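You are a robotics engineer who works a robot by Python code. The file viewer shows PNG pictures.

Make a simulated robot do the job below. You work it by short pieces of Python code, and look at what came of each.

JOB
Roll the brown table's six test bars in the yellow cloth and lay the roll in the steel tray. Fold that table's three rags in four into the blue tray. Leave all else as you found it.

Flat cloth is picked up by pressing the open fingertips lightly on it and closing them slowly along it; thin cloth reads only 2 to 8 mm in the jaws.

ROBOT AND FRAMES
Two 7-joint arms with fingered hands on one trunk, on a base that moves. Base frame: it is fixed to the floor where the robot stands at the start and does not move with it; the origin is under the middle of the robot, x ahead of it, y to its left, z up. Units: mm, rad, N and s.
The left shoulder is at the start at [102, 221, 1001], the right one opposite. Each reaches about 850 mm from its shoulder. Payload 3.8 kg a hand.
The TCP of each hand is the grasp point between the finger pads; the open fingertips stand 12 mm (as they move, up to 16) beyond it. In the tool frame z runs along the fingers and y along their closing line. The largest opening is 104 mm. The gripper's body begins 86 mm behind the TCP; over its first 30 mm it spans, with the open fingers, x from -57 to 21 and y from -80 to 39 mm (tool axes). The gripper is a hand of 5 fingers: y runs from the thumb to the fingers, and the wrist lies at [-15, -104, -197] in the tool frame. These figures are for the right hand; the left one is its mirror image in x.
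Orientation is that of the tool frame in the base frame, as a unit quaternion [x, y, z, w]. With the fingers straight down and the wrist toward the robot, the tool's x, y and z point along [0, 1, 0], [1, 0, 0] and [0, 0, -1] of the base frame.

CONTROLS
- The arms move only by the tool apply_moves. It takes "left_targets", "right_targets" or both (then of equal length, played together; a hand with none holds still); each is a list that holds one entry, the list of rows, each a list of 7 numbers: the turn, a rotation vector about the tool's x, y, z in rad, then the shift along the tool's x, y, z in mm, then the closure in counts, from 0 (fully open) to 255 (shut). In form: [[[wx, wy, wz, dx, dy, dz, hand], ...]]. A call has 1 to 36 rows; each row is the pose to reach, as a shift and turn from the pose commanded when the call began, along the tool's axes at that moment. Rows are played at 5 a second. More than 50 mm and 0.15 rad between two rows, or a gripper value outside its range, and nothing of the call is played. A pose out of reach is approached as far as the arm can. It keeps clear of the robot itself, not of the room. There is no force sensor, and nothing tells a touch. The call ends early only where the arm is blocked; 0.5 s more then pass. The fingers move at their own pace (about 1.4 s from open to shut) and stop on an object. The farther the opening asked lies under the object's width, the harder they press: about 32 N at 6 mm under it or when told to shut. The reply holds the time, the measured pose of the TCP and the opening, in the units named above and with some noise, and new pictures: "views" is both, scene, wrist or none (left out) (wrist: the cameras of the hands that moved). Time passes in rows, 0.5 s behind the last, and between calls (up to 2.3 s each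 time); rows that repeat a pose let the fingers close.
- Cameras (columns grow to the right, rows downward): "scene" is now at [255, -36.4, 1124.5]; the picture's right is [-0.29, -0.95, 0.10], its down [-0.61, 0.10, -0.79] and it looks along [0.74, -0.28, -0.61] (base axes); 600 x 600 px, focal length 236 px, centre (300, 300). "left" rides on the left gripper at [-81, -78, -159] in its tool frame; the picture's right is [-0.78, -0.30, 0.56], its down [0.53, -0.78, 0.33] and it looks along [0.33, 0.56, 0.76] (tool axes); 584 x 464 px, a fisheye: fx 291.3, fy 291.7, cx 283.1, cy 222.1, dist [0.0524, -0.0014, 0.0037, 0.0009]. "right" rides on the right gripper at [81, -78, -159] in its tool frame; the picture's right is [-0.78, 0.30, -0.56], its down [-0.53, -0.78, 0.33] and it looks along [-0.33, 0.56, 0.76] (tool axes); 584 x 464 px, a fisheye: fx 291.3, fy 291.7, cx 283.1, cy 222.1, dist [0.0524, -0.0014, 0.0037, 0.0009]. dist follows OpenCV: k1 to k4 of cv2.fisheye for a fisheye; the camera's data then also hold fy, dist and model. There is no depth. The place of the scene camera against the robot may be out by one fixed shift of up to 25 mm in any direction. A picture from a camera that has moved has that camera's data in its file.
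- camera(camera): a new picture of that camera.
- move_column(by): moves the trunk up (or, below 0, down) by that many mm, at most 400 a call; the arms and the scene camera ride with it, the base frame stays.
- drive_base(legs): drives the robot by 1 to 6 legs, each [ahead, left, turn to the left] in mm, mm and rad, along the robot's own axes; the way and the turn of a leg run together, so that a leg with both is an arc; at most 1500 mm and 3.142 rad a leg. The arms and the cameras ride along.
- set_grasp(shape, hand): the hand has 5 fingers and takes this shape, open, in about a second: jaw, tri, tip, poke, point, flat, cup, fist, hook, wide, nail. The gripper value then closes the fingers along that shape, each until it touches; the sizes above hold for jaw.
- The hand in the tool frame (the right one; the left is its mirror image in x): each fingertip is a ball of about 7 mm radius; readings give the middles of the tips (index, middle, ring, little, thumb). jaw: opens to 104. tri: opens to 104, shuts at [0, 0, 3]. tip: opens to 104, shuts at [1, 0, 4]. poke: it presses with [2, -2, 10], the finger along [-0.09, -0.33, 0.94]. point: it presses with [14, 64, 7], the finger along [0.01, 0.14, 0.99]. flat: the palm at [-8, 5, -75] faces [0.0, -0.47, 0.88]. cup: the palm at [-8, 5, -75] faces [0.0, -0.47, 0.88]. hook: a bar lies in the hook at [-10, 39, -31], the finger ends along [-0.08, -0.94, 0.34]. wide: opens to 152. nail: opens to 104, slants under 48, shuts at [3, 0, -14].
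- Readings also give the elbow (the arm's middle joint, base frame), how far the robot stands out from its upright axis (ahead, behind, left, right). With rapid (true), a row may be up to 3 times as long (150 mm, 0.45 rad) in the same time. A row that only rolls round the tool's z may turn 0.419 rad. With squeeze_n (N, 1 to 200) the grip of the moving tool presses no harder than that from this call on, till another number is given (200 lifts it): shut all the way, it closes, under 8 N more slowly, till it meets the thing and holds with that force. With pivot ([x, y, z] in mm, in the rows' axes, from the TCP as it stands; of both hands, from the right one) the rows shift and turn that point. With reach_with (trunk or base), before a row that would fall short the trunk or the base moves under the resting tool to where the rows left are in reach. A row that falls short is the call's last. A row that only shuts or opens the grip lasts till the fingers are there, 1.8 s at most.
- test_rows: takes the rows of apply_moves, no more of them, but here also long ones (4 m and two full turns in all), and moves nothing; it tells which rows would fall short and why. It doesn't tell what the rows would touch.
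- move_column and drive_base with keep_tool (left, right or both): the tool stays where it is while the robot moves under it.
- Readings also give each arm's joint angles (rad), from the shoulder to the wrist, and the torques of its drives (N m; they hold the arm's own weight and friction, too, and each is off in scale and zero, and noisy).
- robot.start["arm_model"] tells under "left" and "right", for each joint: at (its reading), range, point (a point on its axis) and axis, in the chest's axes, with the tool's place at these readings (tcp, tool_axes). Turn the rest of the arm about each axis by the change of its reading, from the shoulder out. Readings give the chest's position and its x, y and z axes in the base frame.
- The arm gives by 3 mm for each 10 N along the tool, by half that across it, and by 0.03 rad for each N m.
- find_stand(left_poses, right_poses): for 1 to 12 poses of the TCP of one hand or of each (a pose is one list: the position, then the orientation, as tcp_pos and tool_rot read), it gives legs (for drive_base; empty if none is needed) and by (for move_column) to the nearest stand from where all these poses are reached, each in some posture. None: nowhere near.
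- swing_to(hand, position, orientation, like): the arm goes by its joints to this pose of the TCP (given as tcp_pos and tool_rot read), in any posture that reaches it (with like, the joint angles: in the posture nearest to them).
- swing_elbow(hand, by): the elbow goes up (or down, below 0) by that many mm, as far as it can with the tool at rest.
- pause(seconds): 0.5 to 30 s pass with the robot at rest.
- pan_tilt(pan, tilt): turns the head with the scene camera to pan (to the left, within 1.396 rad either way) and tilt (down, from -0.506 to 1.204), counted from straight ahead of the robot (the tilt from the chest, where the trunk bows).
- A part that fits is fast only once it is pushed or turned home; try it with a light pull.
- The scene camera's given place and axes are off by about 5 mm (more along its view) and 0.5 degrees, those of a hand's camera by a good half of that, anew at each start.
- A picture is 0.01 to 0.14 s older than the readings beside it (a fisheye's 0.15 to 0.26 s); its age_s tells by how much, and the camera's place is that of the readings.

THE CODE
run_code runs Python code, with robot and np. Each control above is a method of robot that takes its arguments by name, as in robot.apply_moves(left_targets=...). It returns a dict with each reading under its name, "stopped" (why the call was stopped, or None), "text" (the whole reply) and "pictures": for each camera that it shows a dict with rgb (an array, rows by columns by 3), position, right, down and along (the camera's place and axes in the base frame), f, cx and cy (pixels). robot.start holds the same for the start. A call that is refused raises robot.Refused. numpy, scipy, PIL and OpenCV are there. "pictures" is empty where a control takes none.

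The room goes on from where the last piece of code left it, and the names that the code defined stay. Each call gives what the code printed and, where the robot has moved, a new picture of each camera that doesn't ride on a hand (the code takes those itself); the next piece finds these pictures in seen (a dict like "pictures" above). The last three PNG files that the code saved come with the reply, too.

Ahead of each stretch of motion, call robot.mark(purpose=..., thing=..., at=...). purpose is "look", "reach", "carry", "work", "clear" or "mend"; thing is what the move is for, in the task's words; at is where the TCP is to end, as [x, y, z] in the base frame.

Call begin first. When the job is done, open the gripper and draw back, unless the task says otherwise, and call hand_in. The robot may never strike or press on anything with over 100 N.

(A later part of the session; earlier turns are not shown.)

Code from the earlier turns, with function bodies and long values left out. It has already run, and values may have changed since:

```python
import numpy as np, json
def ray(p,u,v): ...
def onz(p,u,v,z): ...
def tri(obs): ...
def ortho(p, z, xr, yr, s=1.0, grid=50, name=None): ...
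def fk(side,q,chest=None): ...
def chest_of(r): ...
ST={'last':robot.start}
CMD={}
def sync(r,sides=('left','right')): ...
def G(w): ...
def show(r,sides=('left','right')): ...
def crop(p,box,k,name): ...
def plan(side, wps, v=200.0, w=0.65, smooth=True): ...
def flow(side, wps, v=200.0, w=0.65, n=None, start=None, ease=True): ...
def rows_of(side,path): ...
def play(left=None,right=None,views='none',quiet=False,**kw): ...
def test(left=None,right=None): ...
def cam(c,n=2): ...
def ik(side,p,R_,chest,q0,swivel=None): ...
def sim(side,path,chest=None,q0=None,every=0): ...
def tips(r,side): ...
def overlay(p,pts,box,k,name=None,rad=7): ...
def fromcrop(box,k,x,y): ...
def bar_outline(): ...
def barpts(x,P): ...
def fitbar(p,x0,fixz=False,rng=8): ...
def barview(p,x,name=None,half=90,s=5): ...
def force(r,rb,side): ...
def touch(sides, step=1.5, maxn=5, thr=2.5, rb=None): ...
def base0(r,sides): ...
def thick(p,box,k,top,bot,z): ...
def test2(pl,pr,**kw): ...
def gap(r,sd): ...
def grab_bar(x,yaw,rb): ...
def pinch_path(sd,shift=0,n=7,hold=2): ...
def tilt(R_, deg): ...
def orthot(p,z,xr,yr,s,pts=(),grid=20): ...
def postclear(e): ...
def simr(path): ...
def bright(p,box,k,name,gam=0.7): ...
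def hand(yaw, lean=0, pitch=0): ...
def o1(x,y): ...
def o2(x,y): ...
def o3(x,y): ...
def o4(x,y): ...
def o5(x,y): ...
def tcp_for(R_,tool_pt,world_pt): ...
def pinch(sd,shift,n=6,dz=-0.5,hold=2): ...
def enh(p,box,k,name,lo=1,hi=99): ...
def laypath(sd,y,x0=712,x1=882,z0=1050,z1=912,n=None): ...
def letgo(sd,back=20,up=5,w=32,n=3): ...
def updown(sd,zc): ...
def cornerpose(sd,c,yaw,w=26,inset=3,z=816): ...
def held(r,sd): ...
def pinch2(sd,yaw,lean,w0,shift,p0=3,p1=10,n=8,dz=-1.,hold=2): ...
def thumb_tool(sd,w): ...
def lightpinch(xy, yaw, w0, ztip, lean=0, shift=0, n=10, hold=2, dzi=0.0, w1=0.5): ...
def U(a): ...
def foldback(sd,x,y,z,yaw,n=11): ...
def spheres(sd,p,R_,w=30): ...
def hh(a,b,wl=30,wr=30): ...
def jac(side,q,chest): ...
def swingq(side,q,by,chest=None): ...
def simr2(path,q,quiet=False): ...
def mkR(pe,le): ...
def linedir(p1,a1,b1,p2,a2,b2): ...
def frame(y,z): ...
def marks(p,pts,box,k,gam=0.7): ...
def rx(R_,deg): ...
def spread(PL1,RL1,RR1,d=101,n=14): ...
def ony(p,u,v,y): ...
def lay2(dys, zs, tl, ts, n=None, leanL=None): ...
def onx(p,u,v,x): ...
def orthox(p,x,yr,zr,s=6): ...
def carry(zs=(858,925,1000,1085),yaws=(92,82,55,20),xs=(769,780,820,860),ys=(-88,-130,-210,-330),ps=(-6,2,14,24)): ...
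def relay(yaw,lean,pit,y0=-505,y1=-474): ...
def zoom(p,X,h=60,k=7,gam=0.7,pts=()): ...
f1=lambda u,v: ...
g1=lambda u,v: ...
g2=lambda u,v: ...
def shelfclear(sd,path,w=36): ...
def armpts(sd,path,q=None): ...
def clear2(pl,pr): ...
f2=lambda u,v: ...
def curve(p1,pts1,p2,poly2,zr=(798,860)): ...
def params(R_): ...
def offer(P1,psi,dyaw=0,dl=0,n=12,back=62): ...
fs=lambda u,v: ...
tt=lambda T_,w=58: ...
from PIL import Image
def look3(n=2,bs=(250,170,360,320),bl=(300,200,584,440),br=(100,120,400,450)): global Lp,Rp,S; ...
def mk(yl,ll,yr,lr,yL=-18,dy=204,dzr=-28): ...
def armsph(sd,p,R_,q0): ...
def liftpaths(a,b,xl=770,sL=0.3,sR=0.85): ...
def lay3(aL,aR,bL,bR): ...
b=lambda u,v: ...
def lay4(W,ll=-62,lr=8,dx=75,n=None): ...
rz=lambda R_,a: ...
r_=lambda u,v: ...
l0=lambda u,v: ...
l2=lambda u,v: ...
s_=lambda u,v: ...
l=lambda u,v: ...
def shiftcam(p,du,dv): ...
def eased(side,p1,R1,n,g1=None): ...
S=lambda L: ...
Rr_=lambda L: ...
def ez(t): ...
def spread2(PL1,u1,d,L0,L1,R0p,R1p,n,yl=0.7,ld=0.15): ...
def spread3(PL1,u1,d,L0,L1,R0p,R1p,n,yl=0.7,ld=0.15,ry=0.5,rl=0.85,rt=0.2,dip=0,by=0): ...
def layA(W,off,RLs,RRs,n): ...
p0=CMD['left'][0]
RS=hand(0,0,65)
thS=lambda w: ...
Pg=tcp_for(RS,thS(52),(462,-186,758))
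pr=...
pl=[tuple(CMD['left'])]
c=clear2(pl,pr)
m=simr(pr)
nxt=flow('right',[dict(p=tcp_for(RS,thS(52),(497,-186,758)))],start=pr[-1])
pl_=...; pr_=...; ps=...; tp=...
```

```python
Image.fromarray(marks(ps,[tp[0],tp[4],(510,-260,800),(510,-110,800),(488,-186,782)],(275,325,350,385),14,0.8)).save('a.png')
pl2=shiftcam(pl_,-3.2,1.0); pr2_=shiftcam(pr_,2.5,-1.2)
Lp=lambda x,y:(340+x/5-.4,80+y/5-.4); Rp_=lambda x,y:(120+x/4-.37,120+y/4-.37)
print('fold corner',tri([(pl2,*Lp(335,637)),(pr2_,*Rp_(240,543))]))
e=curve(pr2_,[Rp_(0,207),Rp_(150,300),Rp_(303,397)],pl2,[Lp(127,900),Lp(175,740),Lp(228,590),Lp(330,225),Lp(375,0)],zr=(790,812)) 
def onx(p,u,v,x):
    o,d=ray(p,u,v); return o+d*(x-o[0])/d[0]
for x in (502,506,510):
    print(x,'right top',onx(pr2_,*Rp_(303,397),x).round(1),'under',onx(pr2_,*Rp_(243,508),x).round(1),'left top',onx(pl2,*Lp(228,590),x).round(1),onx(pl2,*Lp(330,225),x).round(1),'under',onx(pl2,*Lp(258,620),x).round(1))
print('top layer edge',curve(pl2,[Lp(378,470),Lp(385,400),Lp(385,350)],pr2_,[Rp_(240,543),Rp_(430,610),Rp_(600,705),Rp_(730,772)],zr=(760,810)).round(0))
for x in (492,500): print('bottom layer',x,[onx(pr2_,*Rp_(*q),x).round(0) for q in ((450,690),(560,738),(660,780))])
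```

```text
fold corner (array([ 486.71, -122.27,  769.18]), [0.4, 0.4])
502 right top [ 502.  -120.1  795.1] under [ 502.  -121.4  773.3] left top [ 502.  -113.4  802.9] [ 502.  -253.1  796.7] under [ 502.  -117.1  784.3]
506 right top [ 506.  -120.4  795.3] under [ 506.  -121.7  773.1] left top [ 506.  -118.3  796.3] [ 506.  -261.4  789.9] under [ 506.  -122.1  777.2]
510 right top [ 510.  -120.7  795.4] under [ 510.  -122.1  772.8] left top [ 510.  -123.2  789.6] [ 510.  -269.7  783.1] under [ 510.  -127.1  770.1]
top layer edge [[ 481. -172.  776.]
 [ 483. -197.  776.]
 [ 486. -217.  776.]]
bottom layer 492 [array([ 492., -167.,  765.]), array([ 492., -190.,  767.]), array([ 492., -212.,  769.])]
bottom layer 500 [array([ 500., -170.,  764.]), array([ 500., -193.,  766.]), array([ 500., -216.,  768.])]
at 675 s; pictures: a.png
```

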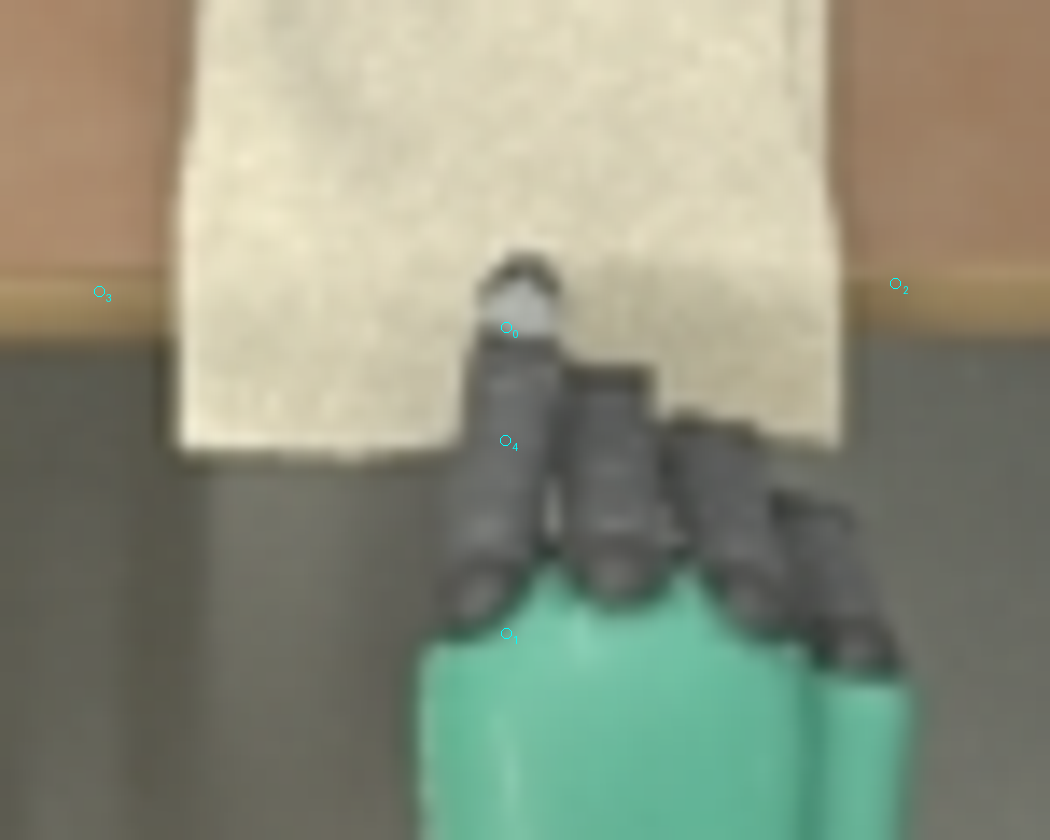

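```python
TW=[((480,752),52,0.3),((504,752),52,0.4),((498,763),45,0.3),((494,778),31,0.35),((492,792),13,0.35),((490.5,799),1,0.3)]
pr=flow('right',[dict(p=tcp_for(RS,thS(w),(x,-186,z)),R=RS,g=G(w),t=t) for (x,z),w,t in TW],n=11)
pr+=[(pr[-1][0],RS,255)]*2
robot.mark(purpose='reach',thing='cream rag',at=[float(x) for x in pr[-1][0].round()])
r=play(right=pr,squeeze_n=14); print(held(r,'right'),np.array(r['right_fingertips'])[[0,4]])
pr_=cam('right',2); pl_=cam('left',2); enh(pr_,(120,120,400,400),4,'b.png'); enh(pl_,(340,80,520,260),5,'c.png')
```

```text
t 678.1 stopped None base [44.7, -153.0, 0.201] chest [32.2, -152.9, 1230.1] out [520.0, 370.0, 540.0, 420.0]
  right [ 491.1 -185.3  807.8] err [-0.24  0.3   0.37] [-0.002, 0.0, -0.003] w 0.0 elbow [197.0, -471.9, 968.2] q [0.255, 0.534, -1.295, 1.548, -1.496, -1.473, 2.072]
16.9 [[  0.1   5.8   3.3]
 [  0.2 -11.1   4.1]]
at 679 s; pictures: scene, b.png, c.png
```

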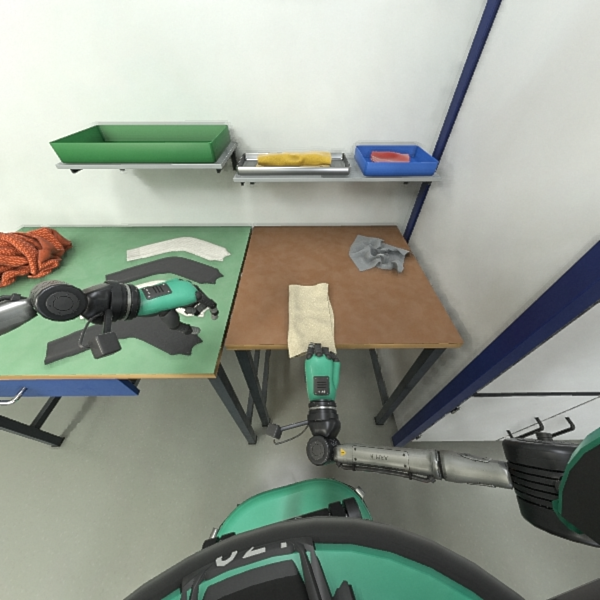

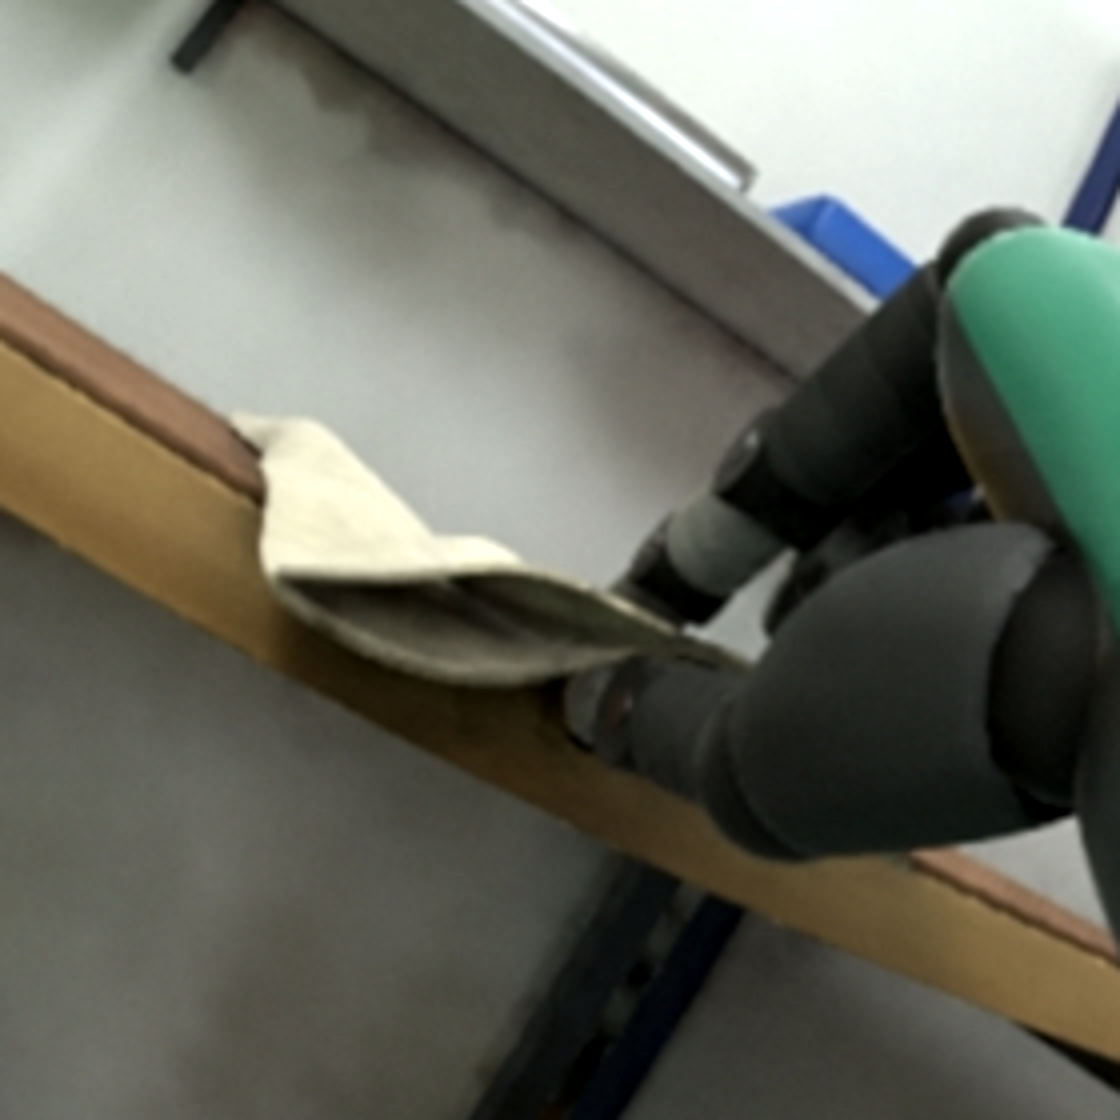

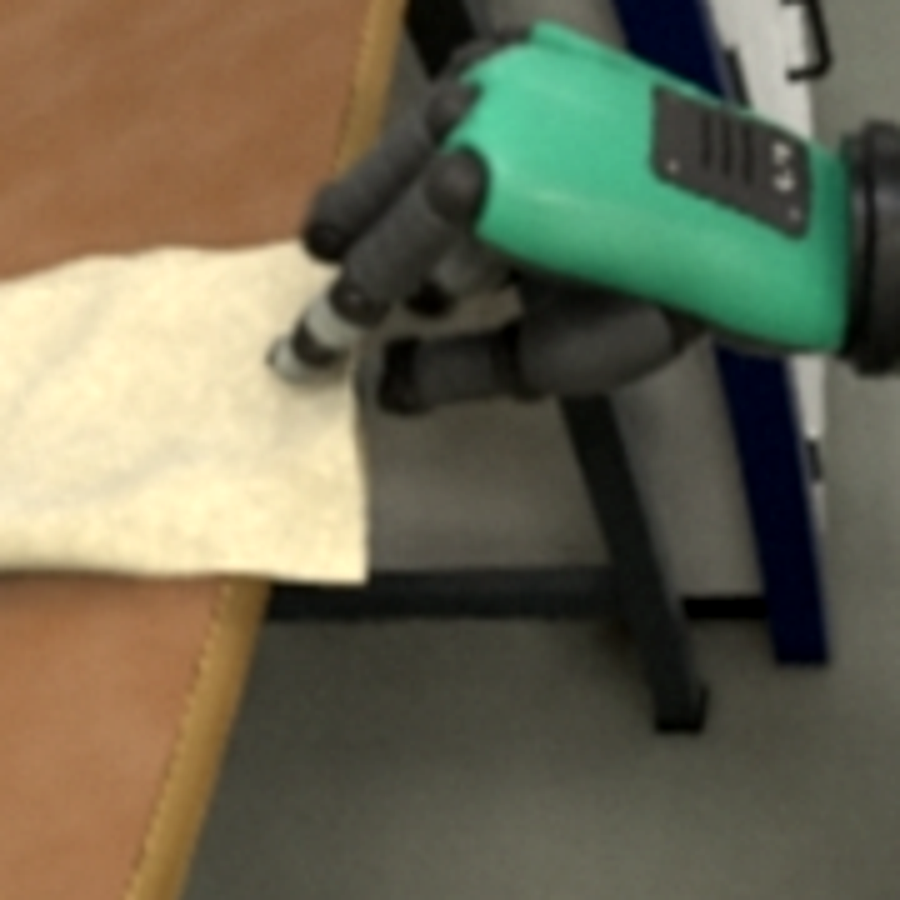

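```python
RT=hand(0,0,50)
pr=flow('right',[dict(p=(503,-186,850),R=hand(0,0,60),v=130),dict(p=(555,-200,960),R=hand(0,0,50),v=170),dict(p=(610,-245,1110),R=RT),dict(p=(690,-350,1300)),dict(p=(735,-430,1375),v=150)],v=210)
print(len(pr)); q=sim('right',pr,every=3); simr(pr); pl=[tuple(CMD['left'])]; print(clear2(pl,pr)); test2(pl,pr)
```

```text
19
0 [ 497.19 -185.75  831.31] elbow [ 199.42 -486.93  976.07] [0.26, 0.59, -1.26, 1.69, -1.42, -1.43, 1.98] 0.0
3 [ 533.74 -192.62  915.68] elbow [ 219.02 -518.48 1002.48] [0.31, 0.73, -1.11, 2.04, -1.07, -1.33, 1.67] 0.0
6 [ 577.22 -213.93 1018.79] elbow [ 250.09 -538.25 1036.13] [0.45, 0.83, -0.91, 2.25, -0.66, -1.31, 1.4] 0.0
9 [ 618.61 -253.96 1131.99] elbow [ 277.52 -559.4  1084.12] [0.64, 0.95, -0.69, 2.32, -0.25, -1.29, 1.21] 0.0
12 [ 662.92 -309.95 1241.71] elbow [ 294.61 -574.07 1134.12] [0.87, 1.04, -0.51, 2.19, 0.16, -1.21, 1.01] 0.0
15 [ 702.32 -369.77 1322.99] elbow [ 307.32 -574.97 1167.31] [1.07, 1.05, -0.45, 1.96, 0.43, -1.12, 0.78] 0.0
18 [ 735. -430. 1375.] elbow [ 318.25 -570.14 1190.8 ] [1.24, 1.04, -0.44, 1.7, 0.6, -1.04, 0.54] 0.0
right end elbow [ 318.25 -570.14 1190.8 ] wrist [ 516.71 -444.98 1421.78] q [1.24, 1.04, -0.44, 1.7, 0.6, -1.04, 0.54] worst 0.0 min-y elbow [ 303.36 -575.69 1158.1 ]
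post clearance of the elbow centre 126 at [ 318.25 -570.14 1190.8 ] end elbow [ 318.25 -570.14 1190.8 ] q [1.24, 1.04, -0.44, 1.7, 0.6, -1.04, 0.54] err 0.0
([195, 186, 173, 157, 145, 140, 147, 160, 182, 208, 241, 277, 315, 352, 386, 416, 446, 474, 499], -635)
19 every row is in reach
at 682 s; pictures: scene
```

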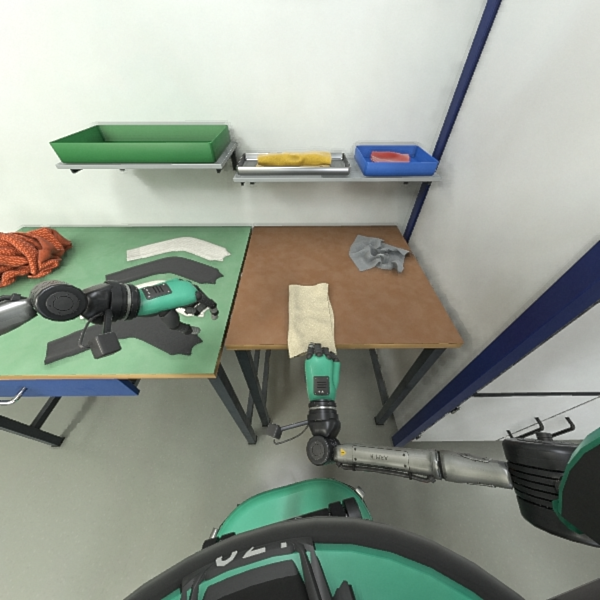

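```python
q0=ST['last']['right_joint angles']; ch=chest_of(ST['last']); ch2=(ch[0]+[211,-25,0],ch[1])
def t9path(start,y=-465,x0=962,zt=1095):
    return flow('right',[dict(p=(x0,y,1375)),dict(p=(x0+10,y,1320)),dict(p=(1030,y,1285)),dict(p=(1075,y,1215)),dict(p=(1065,y,1175),R=hand(0,0,42)),dict(p=(1030,y,1145)),dict(p=(990,y,1125),R=hand(0,0,32))],start=start,v=120)
for dip in (0,-15,-25):
  for END in ((735,-430,1375),(700,-330,1370)):
    pr=flow('right',[dict(p=(503,-186,850),R=hand(dip*.3,0,60),v=130),dict(p=(555,-195,960),R=hand(dip,0,50),v=170),dict(p=(610,-225,1110),R=hand(dip,0,50)),dict(p=(670,(END[1]-225)/2,1290),R=hand(dip*.6,0,50)),dict(p=END,R=RT,v=150)],v=210)
    m,q=simr2(pr,q0,True); e=fk('right',q,ch)[2][3]; print(dip,END,'elbow',e.round())
    for by in (0,-30,-45):
        q2,e2=swingq('right',q,by) if by else (q,e)
        path=t9path((np.array(END)+[211,-25,0],RT,255)); qq=q2; ey=[]; w=0
        for p,R_,g in path:
            qq,er,pts=ik('right',p,R_,ch2,qq); ey.append(pts[3]); w=max(w,er)
        ey=np.array(ey); print('    ',by,e2.round(),np.round(q2,2).tolist(),'lay: min elbow y',ey[:,1].min().round(),'end',ey[-1].round(),round(w,1))
```

```text
0 (735, -430, 1375) elbow [ 322. -565. 1185.]
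     0 [ 322. -565. 1185.] [1.21, 1.01, -0.39, 1.7, 0.58, -1.06, 0.51] lay: min elbow y -596.0 end [ 508. -595. 1129.] 0.0
     -30 [ 344. -530. 1154.] [1.13, 0.82, -0.17, 1.7, 0.49, -1.15, 0.35] lay: min elbow y -561.0 end [ 515. -561. 1086.] 0.0
     -45 [ 356. -504. 1140.] [1.1, 0.7, -0.06, 1.7, 0.42, -1.2, 0.24] lay: min elbow y -533.0 end [ 521. -533. 1065.] 0.0
0 (700, -330, 1370) elbow [ 353. -525. 1173.]
     0 [ 353. -525. 1173.] [1.24, 0.83, -0.46, 1.89, 0.37, -1.29, 0.66] lay: min elbow y -590.0 end [ 509. -590. 1121.] 0.2
     -30 [ 366. -487. 1143.] [1.15, 0.66, -0.28, 1.89, 0.27, -1.35, 0.49] lay: min elbow y -554.0 end [ 517. -554. 1080.] 0.2
     -45 [ 373. -459. 1127.] [1.11, 0.55, -0.19, 1.89, 0.2, -1.37, 0.39] lay: min elbow y -525.0 end [ 523. -525. 1060.] 0.2
-15 (735, -430, 1375) elbow [ 349. -521. 1149.]
     0 [ 349. -521. 1149.] [1.12, 0.78, -0.13, 1.7, 0.46, -1.17, 0.31] lay: min elbow y -551.0 end [ 517. -551. 1078.] 0.0
     -30 [ 382. -421. 1122.] [1.13, 0.37, 0.18, 1.7, 0.22, -1.29, -0.06] lay: min elbow y -448.0 end [ 539. -447. 1035.] 0.0
     -45 [ 382. -421. 1122.] [1.13, 0.37, 0.18, 1.7, 0.22, -1.29, -0.06] lay: min elbow y -448.0 end [ 539. -447. 1035.] 0.0
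-15 (700, -330, 1370) elbow [ 370. -475. 1136.]
     0 [ 370. -475. 1136.] [1.13, 0.61, -0.24, 1.89, 0.24, -1.36, 0.45] lay: min elbow y -541.0 end [ 520. -541. 1070.] 0.2
     -30 [ 381. -384. 1105.] [1.09, 0.26, 0.0, 1.89, 0.03, -1.4, 0.12] lay: min elbow y -453.0 end [ 538. -452. 1035.] 0.1
     -45 [ 381. -353. 1103.] [1.09, 0.15, 0.07, 1.89, -0.04, -1.4, 0.02] lay: min elbow y -426.0 end [ 544. -423. 1034.] 0.1
-25 (735, -430, 1375) elbow [ 361. -491. 1135.]
     0 [ 361. -491. 1135.] [1.1, 0.65, -0.02, 1.7, 0.39, -1.21, 0.19] lay: min elbow y -521.0 end [ 524. -521. 1057.] 0.0
     -30 [ 382. -420. 1122.] [1.13, 0.37, 0.18, 1.7, 0.22, -1.29, -0.06] lay: min elbow y -448.0 end [ 539. -447. 1035.] 0.0
     -45 [ 382. -420. 1122.] [1.13, 0.37, 0.18, 1.7, 0.22, -1.29, -0.06] lay: min elbow y -448.0 end [ 539. -447. 1035.] 0.0
-25 (700, -330, 1370) elbow [ 376. -444. 1121.]
     0 [ 376. -444. 1121.] [1.1, 0.48, -0.15, 1.89, 0.17, -1.38, 0.33] lay: min elbow y -510.0 end [ 526. -510. 1052.] 0.2
     -30 [ 381. -353. 1103.] [1.09, 0.15, 0.07, 1.89, -0.04, -1.4, 0.02] lay: min elbow y -426.0 end [ 544. -423. 1034.] 0.1
     -45 [ 381. -353. 1103.] [1.09, 0.15, 0.07, 1.89, -0.04, -1.4, 0.02] lay: min elbow y -426.0 end [ 544. -423. 1034.] 0.1
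at 682 s; pictures: none, as the robot has not moved
```

```python
END=(700,-330,1370)
pr=flow('right',[dict(p=(503,-186,850),R=hand(-3,0,60),v=130),dict(p=(555,-192,960),R=hand(-16,0,50),v=160),dict(p=(600,-215,1100),R=hand(-28,0,50),v=180),dict(p=(665,-275,1280),R=hand(-20,0,50)),dict(p=(690,-312,1348),R=hand(-6,0,50),v=160),dict(p=END,R=RT,v=90)],v=210)
m,q=simr2(pr,q0); print(len(pr)); c=clear2(pl,pr); print(c)
if m>105 and min(c[0])>20 and test2(pl,pr):
    robot.mark(purpose='carry',thing='cream rag',at=list(END))
    r=play(right=pr); print(held(r,'right'))
```

```text
clear 188 at [ 375.91 -443.34 1120.9 ] end elbow [ 375.91 -443.34 1120.9 ] q [1.1, 0.48, -0.14, 1.89, 0.16, -1.38, 0.33] worst 0.0
19
([194, 177, 150, 122, 96, 75, 65, 63, 75, 99, 135, 176, 219, 260, 298, 338, 374, 402, 420], -546)
19 every row is in reach
t 688.9 stopped None base [44.7, -153.0, 0.201] chest [32.3, -153.3, 1230.4] out [620.0, 370.0, 540.0, 430.0]
  right [ 698.9 -330.5 1371.1] err [-1.1 -0.5  1.1] [-0.003, -0.003, 0.0] w 0.0 elbow [375.0, -447.9, 1123.0] q [1.108, 0.503, -0.161, 1.892, 0.171, -1.384, 0.351]
16.2
at 689 s; pictures: scene
```

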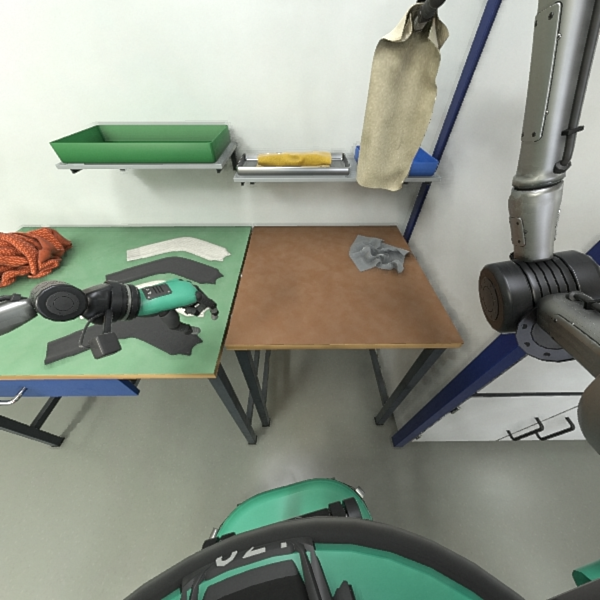

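```python
h=0.201; dw=np.array([211.,-10.]); leg=[float(dw@[np.cos(h),np.sin(h)]),float(dw@[-np.sin(h),np.cos(h)]),0.]
robot.mark(purpose='carry',thing='cream rag',at=[910,-340,1370])
r=robot.drive_base(legs=[leg]); ST['last']=r; sync(r); show(r); print(held(r,'right'))
```

```text
t 692.2 stopped None base [253.7, -155.4, 0.199] chest [243.0, -161.7, 1230.4] out [620.0, 360.0, 540.0, 430.0]
  left [689.1  38.  940.1] err [0. 0. 0.] [0.0, 0.0, 0.0] w 30.8 elbow [331.0, 335.9, 1176.1] q [1.285, 1.114, -1.532, 1.948, 1.677, -0.503, -0.447]
  right [ 909.7 -337.3 1371.1] err [0. 0. 0.] [0.0, 0.0, 0.0] w 0.0 elbow [587.1, -457.1, 1123.1] q [1.105, 0.503, -0.159, 1.894, 0.171, -1.382, 0.353]
16.2
at 692 s; pictures: scene
```

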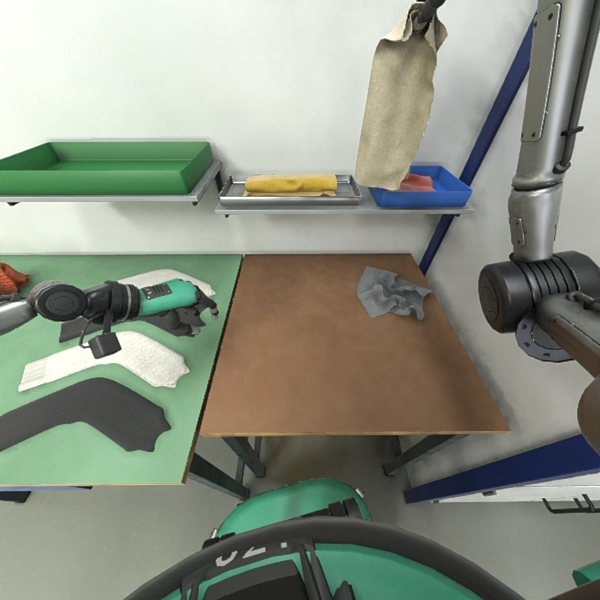

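```python
ps=cam('scene',3); pr_=cam('right',3); pl_=cam('left',2)
crop(ps,(320,0,500,230),5,'a.png'); enh(pr_,(0,0,584,464),2,'b.png'); ortho(pr_,1090,(900,1140),(-620,-300),3,50,'c.png')
```

```text
at 697 s; pictures: a.png, b.png, c.png
```

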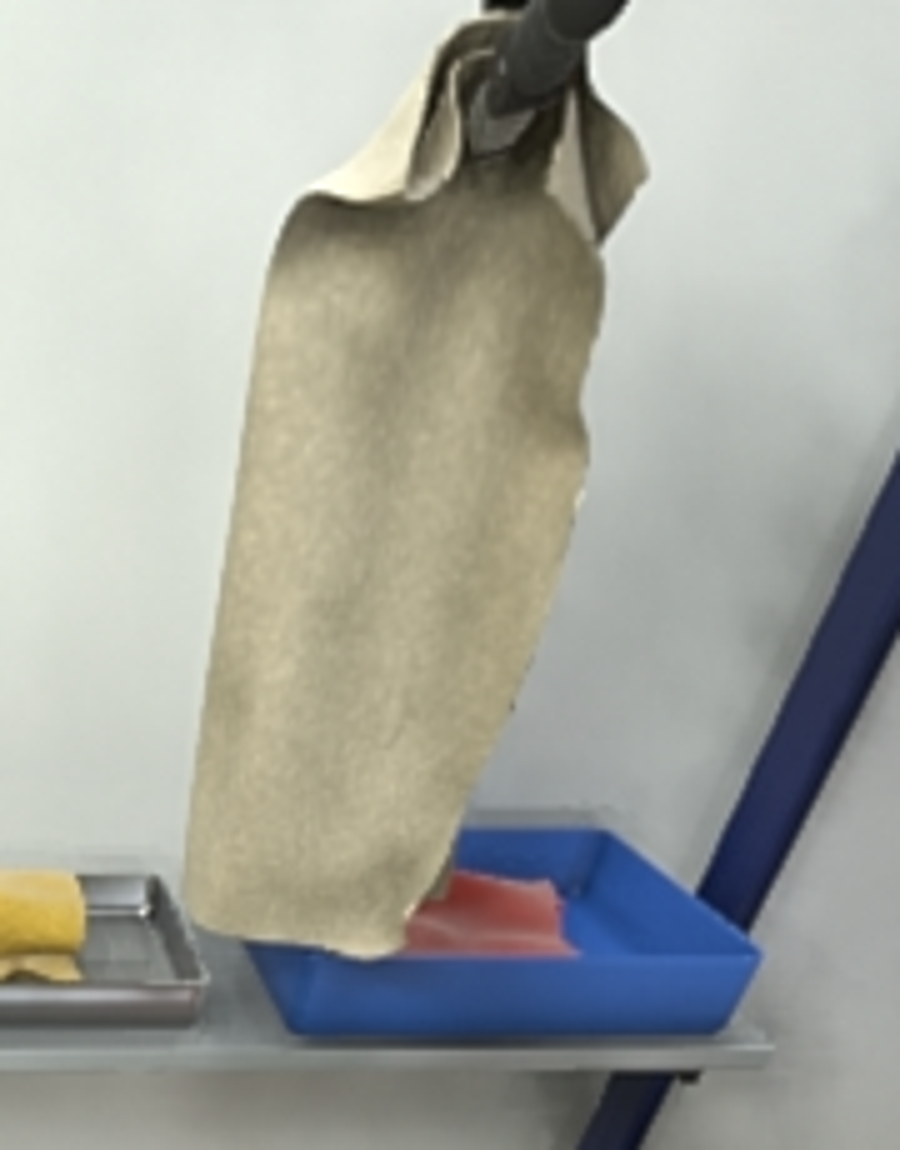

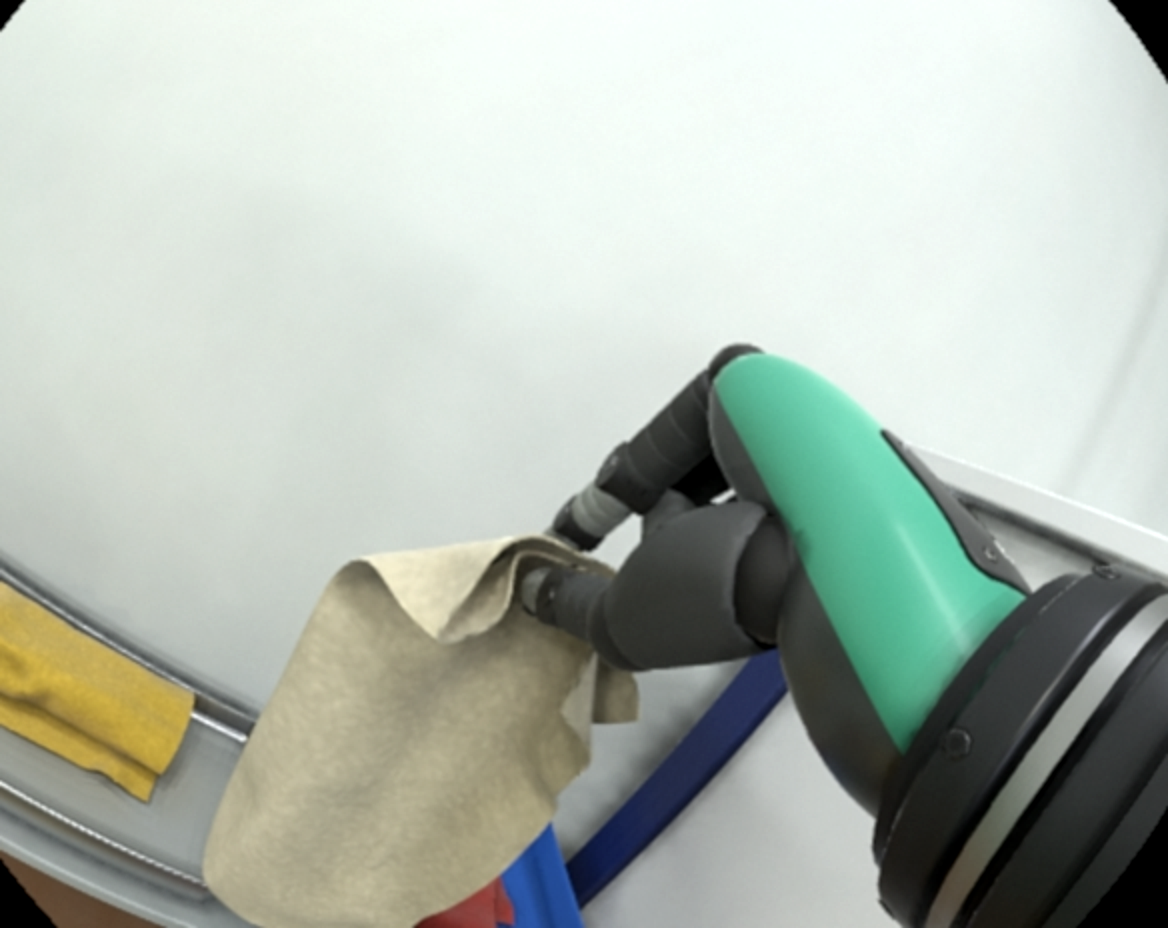

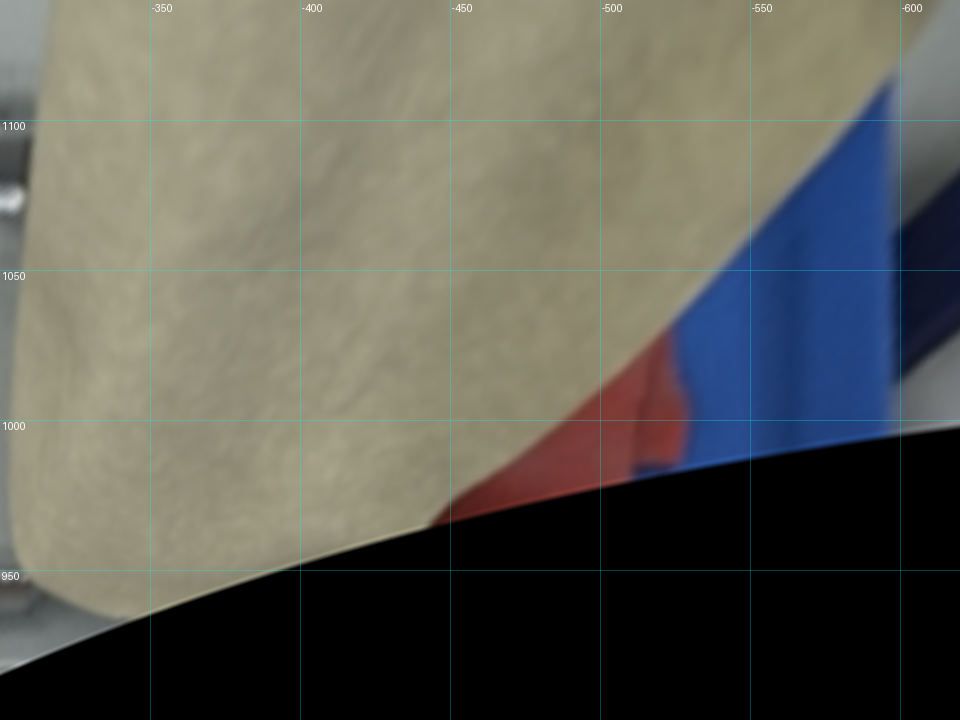

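```python
print(tri([(ps,320+190/5,915/5),(pr_,205/2,868/2)]), tri([(ps,320+408/5,197/5),(pr_,440/2,640/2)]))
RT=hand(0,0,28)
pr=eased('right',(962,-460,1368),RT,9)
m=simr(pr); pl=[tuple(CMD['left'])]
nxt=flow('right',[dict(p=(975,-460,1320)),dict(p=(1030,-460,1285)),dict(p=(1072,-460,1215)),dict(p=(1030,-460,1145)),dict(p=(990,-460,1125),R=hand(0,0,22))],start=pr[-1],v=120)
simr(pr+nxt); sim('right',pr+nxt); test2(pl,pr+nxt)
```

```text
(array([ 931.42, -298.99, 1130.12]), [1.4, 1.4]) (array([ 874.63, -308.63, 1344.45]), [1.0, 1.0])
post clearance of the elbow centre 146 at [ 599.78 -475.75 1215.63] end elbow [ 599.78 -475.75 1215.63] q [1.47, 0.59, -0.13, 1.28, 0.42, -1.52, 0.04] err 0.1
post clearance of the elbow centre 126 at [ 548.25 -495.79 1082.93] end elbow [ 548.25 -495.79 1082.93] q [0.87, 0.61, -0.03, 1.44, 0.45, -1.22, 0.11] err 0.0
right end elbow [ 548.25 -495.79 1082.93] wrist [ 819.22 -474.97 1268.77] q [0.87, 0.61, -0.03, 1.44, 0.45, -1.22, 0.11] worst 0.1 min-y elbow [ 548.25 -495.79 1082.93]
23 every row is in reach
at 700 s; pictures: scene
```

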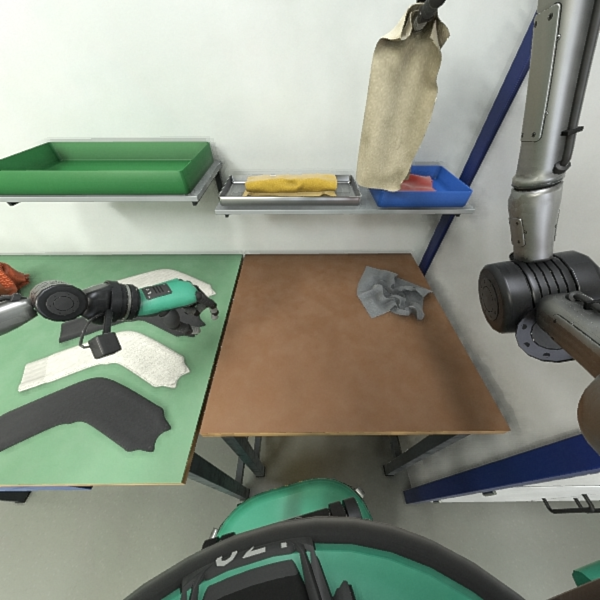

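```python
pr=eased('right',(960,-452,1374),RT,10)
robot.mark(purpose='carry',thing='cream rag',at=[960,-452,1374])
r=play(right=pr); print(held(r,'right'))
```

```text
t 702.0 stopped None base [253.6, -155.4, 0.199] chest [243.3, -162.0, 1230.4] out [650.0, 360.0, 540.0, 490.0]
  right [ 960.3 -452.4 1373.8] err [ 0.3 -0.4 -0.2] [-0.003, 0.006, -0.001] w 0.0 elbow [602.0, -472.0, 1219.2] q [1.48, 0.571, -0.133, 1.281, 0.405, -1.534, 0.047]
14.5
at 702 s; pictures: scene
```

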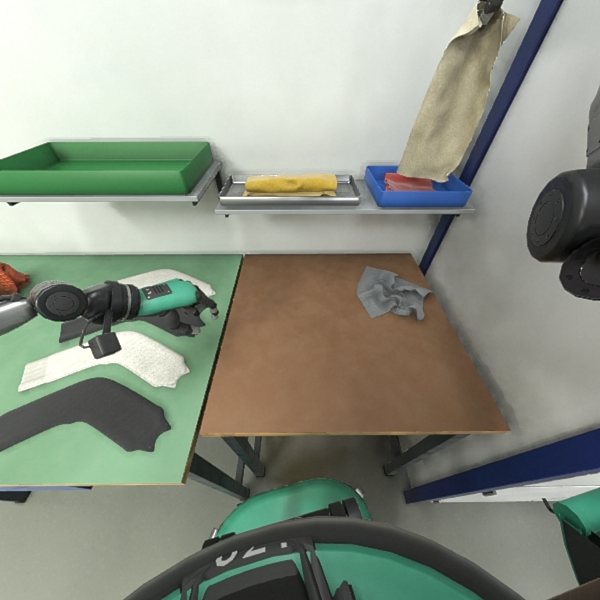

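```python
ps=cam('scene',3); pr_=cam('right',3)
crop(ps,(350,0,530,230),5,'a.png'); enh(pr_,(0,164,400,464),3,'b.png')
```

```text
at 706 s; pictures: a.png, b.png
```

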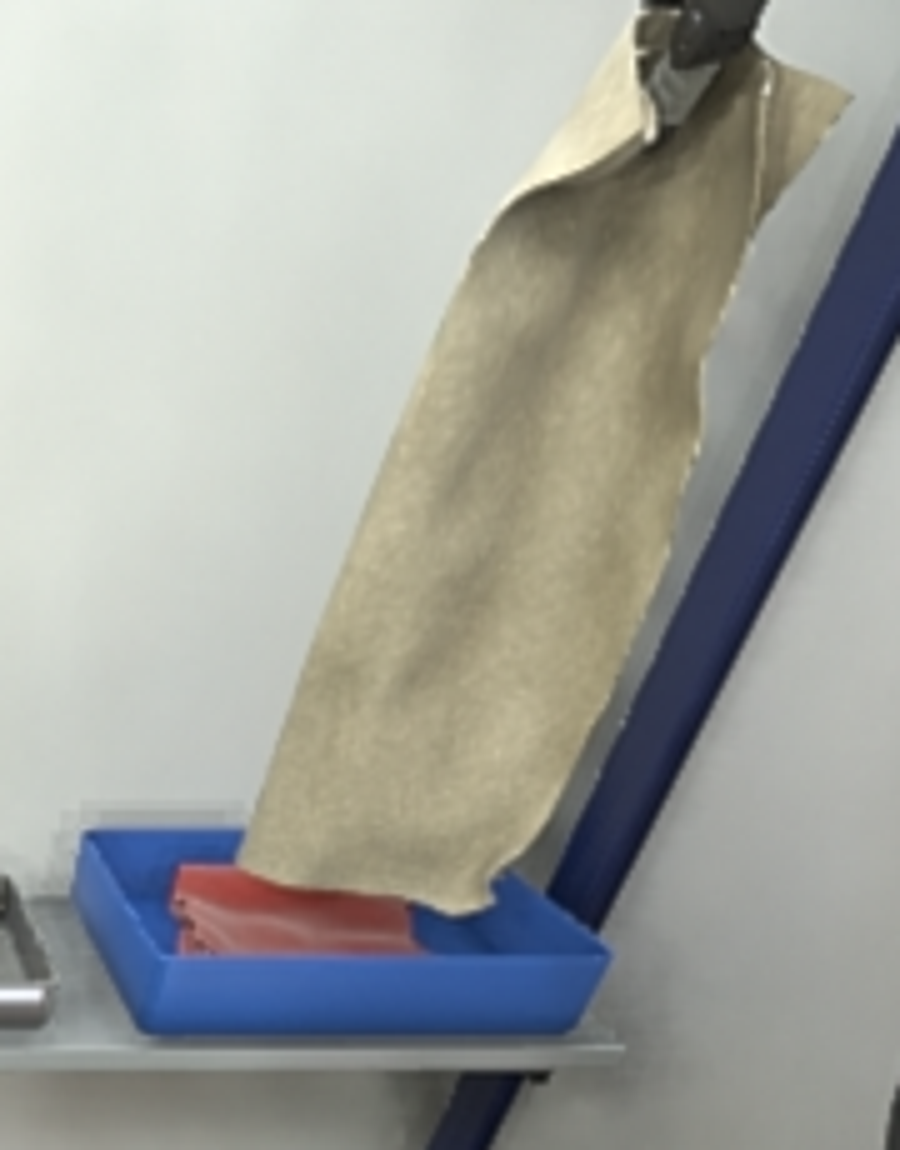

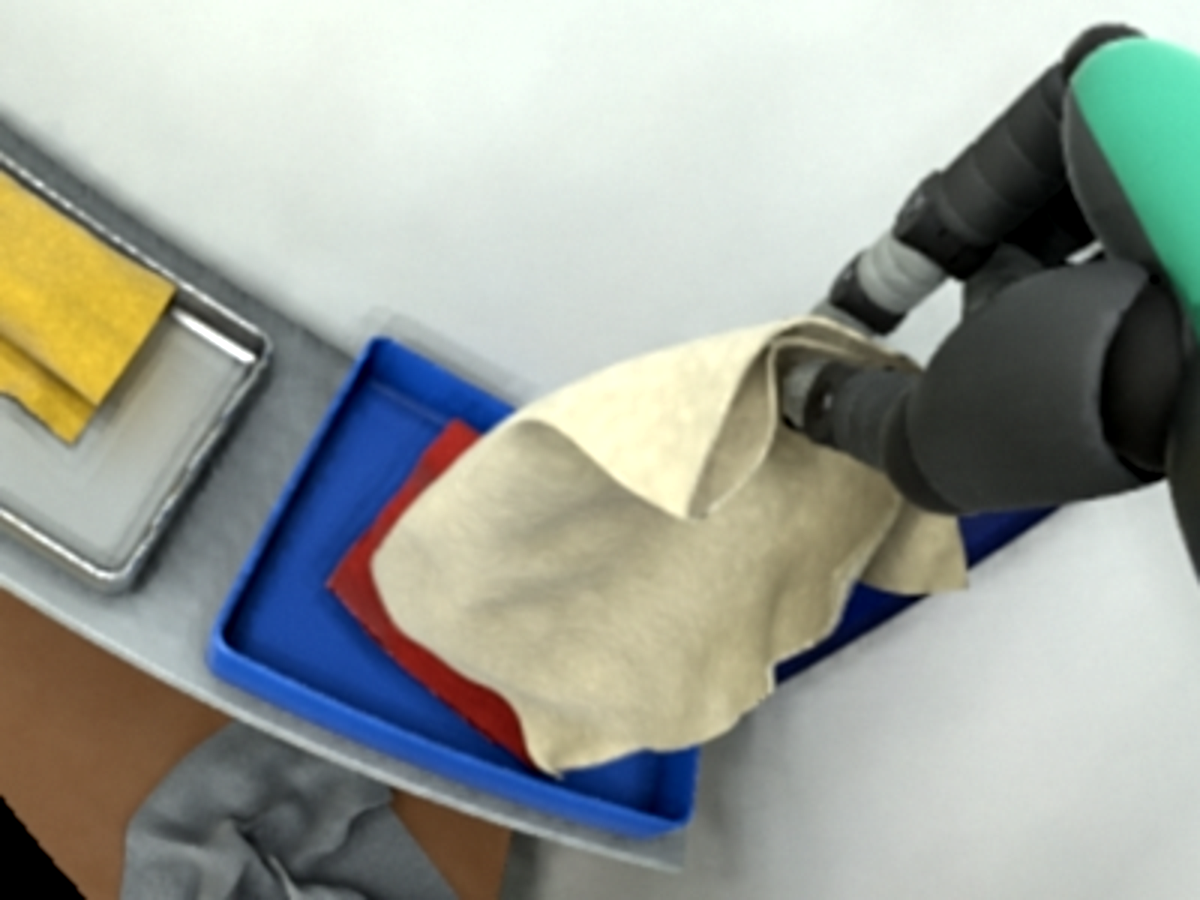

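```python
S=lambda x,y:(350+x/5-.4,y/5-.4); Rp_=lambda x,y:(x/3-.33,164+y/3-.33)
for nm,a,b in (('bottom left',(238,865),(372,570)),('bottom right bump',(485,910),(555,775)),('rim near left',(163,955),(215,655)),('rim near right',(610,953),(685,828)),('rim far left',(85,832),(378,338)),('red far left',(180,867),(460,420)),('top left corner',(650,140),(695,517))):
    print(nm,tri([(ps,*S(*a)),(pr_,*Rp_(*b))]))
print(curve(pr_,[Rp_(*q) for q in ((372,570),(395,625),(450,665),(505,700),(528,755),(555,775))],ps,[S(*q) for q in ((238,865),(280,883),(380,895),(450,915),(490,905))],zr=(1090,1170)).round(0))
print([onz(pr_,*Rp_(*q),1082).round(0) for q in ((328,583),(460,420),(530,765))])
```

```text
bottom left (array([ 991.54, -404.47, 1131.83]), [1.3, 1.3])
bottom right bump (array([ 940.03, -501.95, 1130.06]), [0.6, 0.6])
rim near left (array([ 937.55, -361.63, 1110.32]), [3.0, 3.0])
rim near right (array([ 941.59, -572.57, 1110.57]), [2.2, 2.2])
rim far left (array([1120.19, -361.32, 1107.38]), [0.3, 0.3])
red far left (array([1113.38, -419.29, 1090.89]), [1.1, 1.1])
top left corner (array([ 914.25, -433.8 , 1357.79]), [1.0, 1.0])
[[ 991. -406. 1131.]
 [ 974. -423. 1129.]
 [ 969. -449. 1128.]
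 [ 965. -476. 1124.]
 [ 945. -491. 1126.]
 [ 939. -502. 1133.]]
[array([1000., -394., 1082.]), array([1120., -421., 1082.]), array([ 957., -508., 1082.])]
at 706 s; pictures: none, as the robot has not moved
```

```python
pr=flow('right',[dict(p=(967,-458,1348),R=hand(10,0,28),t=0.7),dict(p=(978,-460,1314),t=0.5),dict(p=(1024,-460,1288),R=hand(4,0,28),t=0.55),dict(p=(1066,-460,1243),R=hand(0,0,28),t=0.6),dict(p=(1083,-460,1205),t=0.55)],v=130)
m=simr(pr); print(len(pr), max((spheres('right',p,R_,0)[:,0]+spheres('right',p,R_,0)[:,3]).max() for p,R_,g in pr))
if m>105 and test2(pl,pr):
    robot.mark(purpose='work',thing='cream rag',at=[1083,-460,1205])
    r=play(right=pr); print(held(r,'right'))
    ps=cam('scene',2); pr_=cam('right',2)
    crop(ps,(350,90,490,220),7,'a.png'); enh(pr_,(40,164,440,464),3,'b.png')
```

```text
post clearance of the elbow centre 139 at [ 593.83 -483.29 1183.65] end elbow [ 605.63 -448.11 1180.97] q [1.34, 0.48, -0.13, 0.85, 0.37, -0.99, -0.06] err 0.2
15 1106.735192756753
15 every row is in reach
t 711.8 stopped None base [253.6, -155.4, 0.199] chest [243.2, -161.9, 1230.4] out [770.0, 360.0, 540.0, 520.0]
  right [1083.3 -459.5 1204.3] err [ 0.3  0.5 -0.7] [-0.003, 0.004, -0.003] w 0.0 elbow [605.9, -447.9, 1180.0] q [1.339, 0.48, -0.124, 0.846, 0.375, -0.991, -0.068]
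14.5
at 713 s; pictures: scene, a.png, b.png
```

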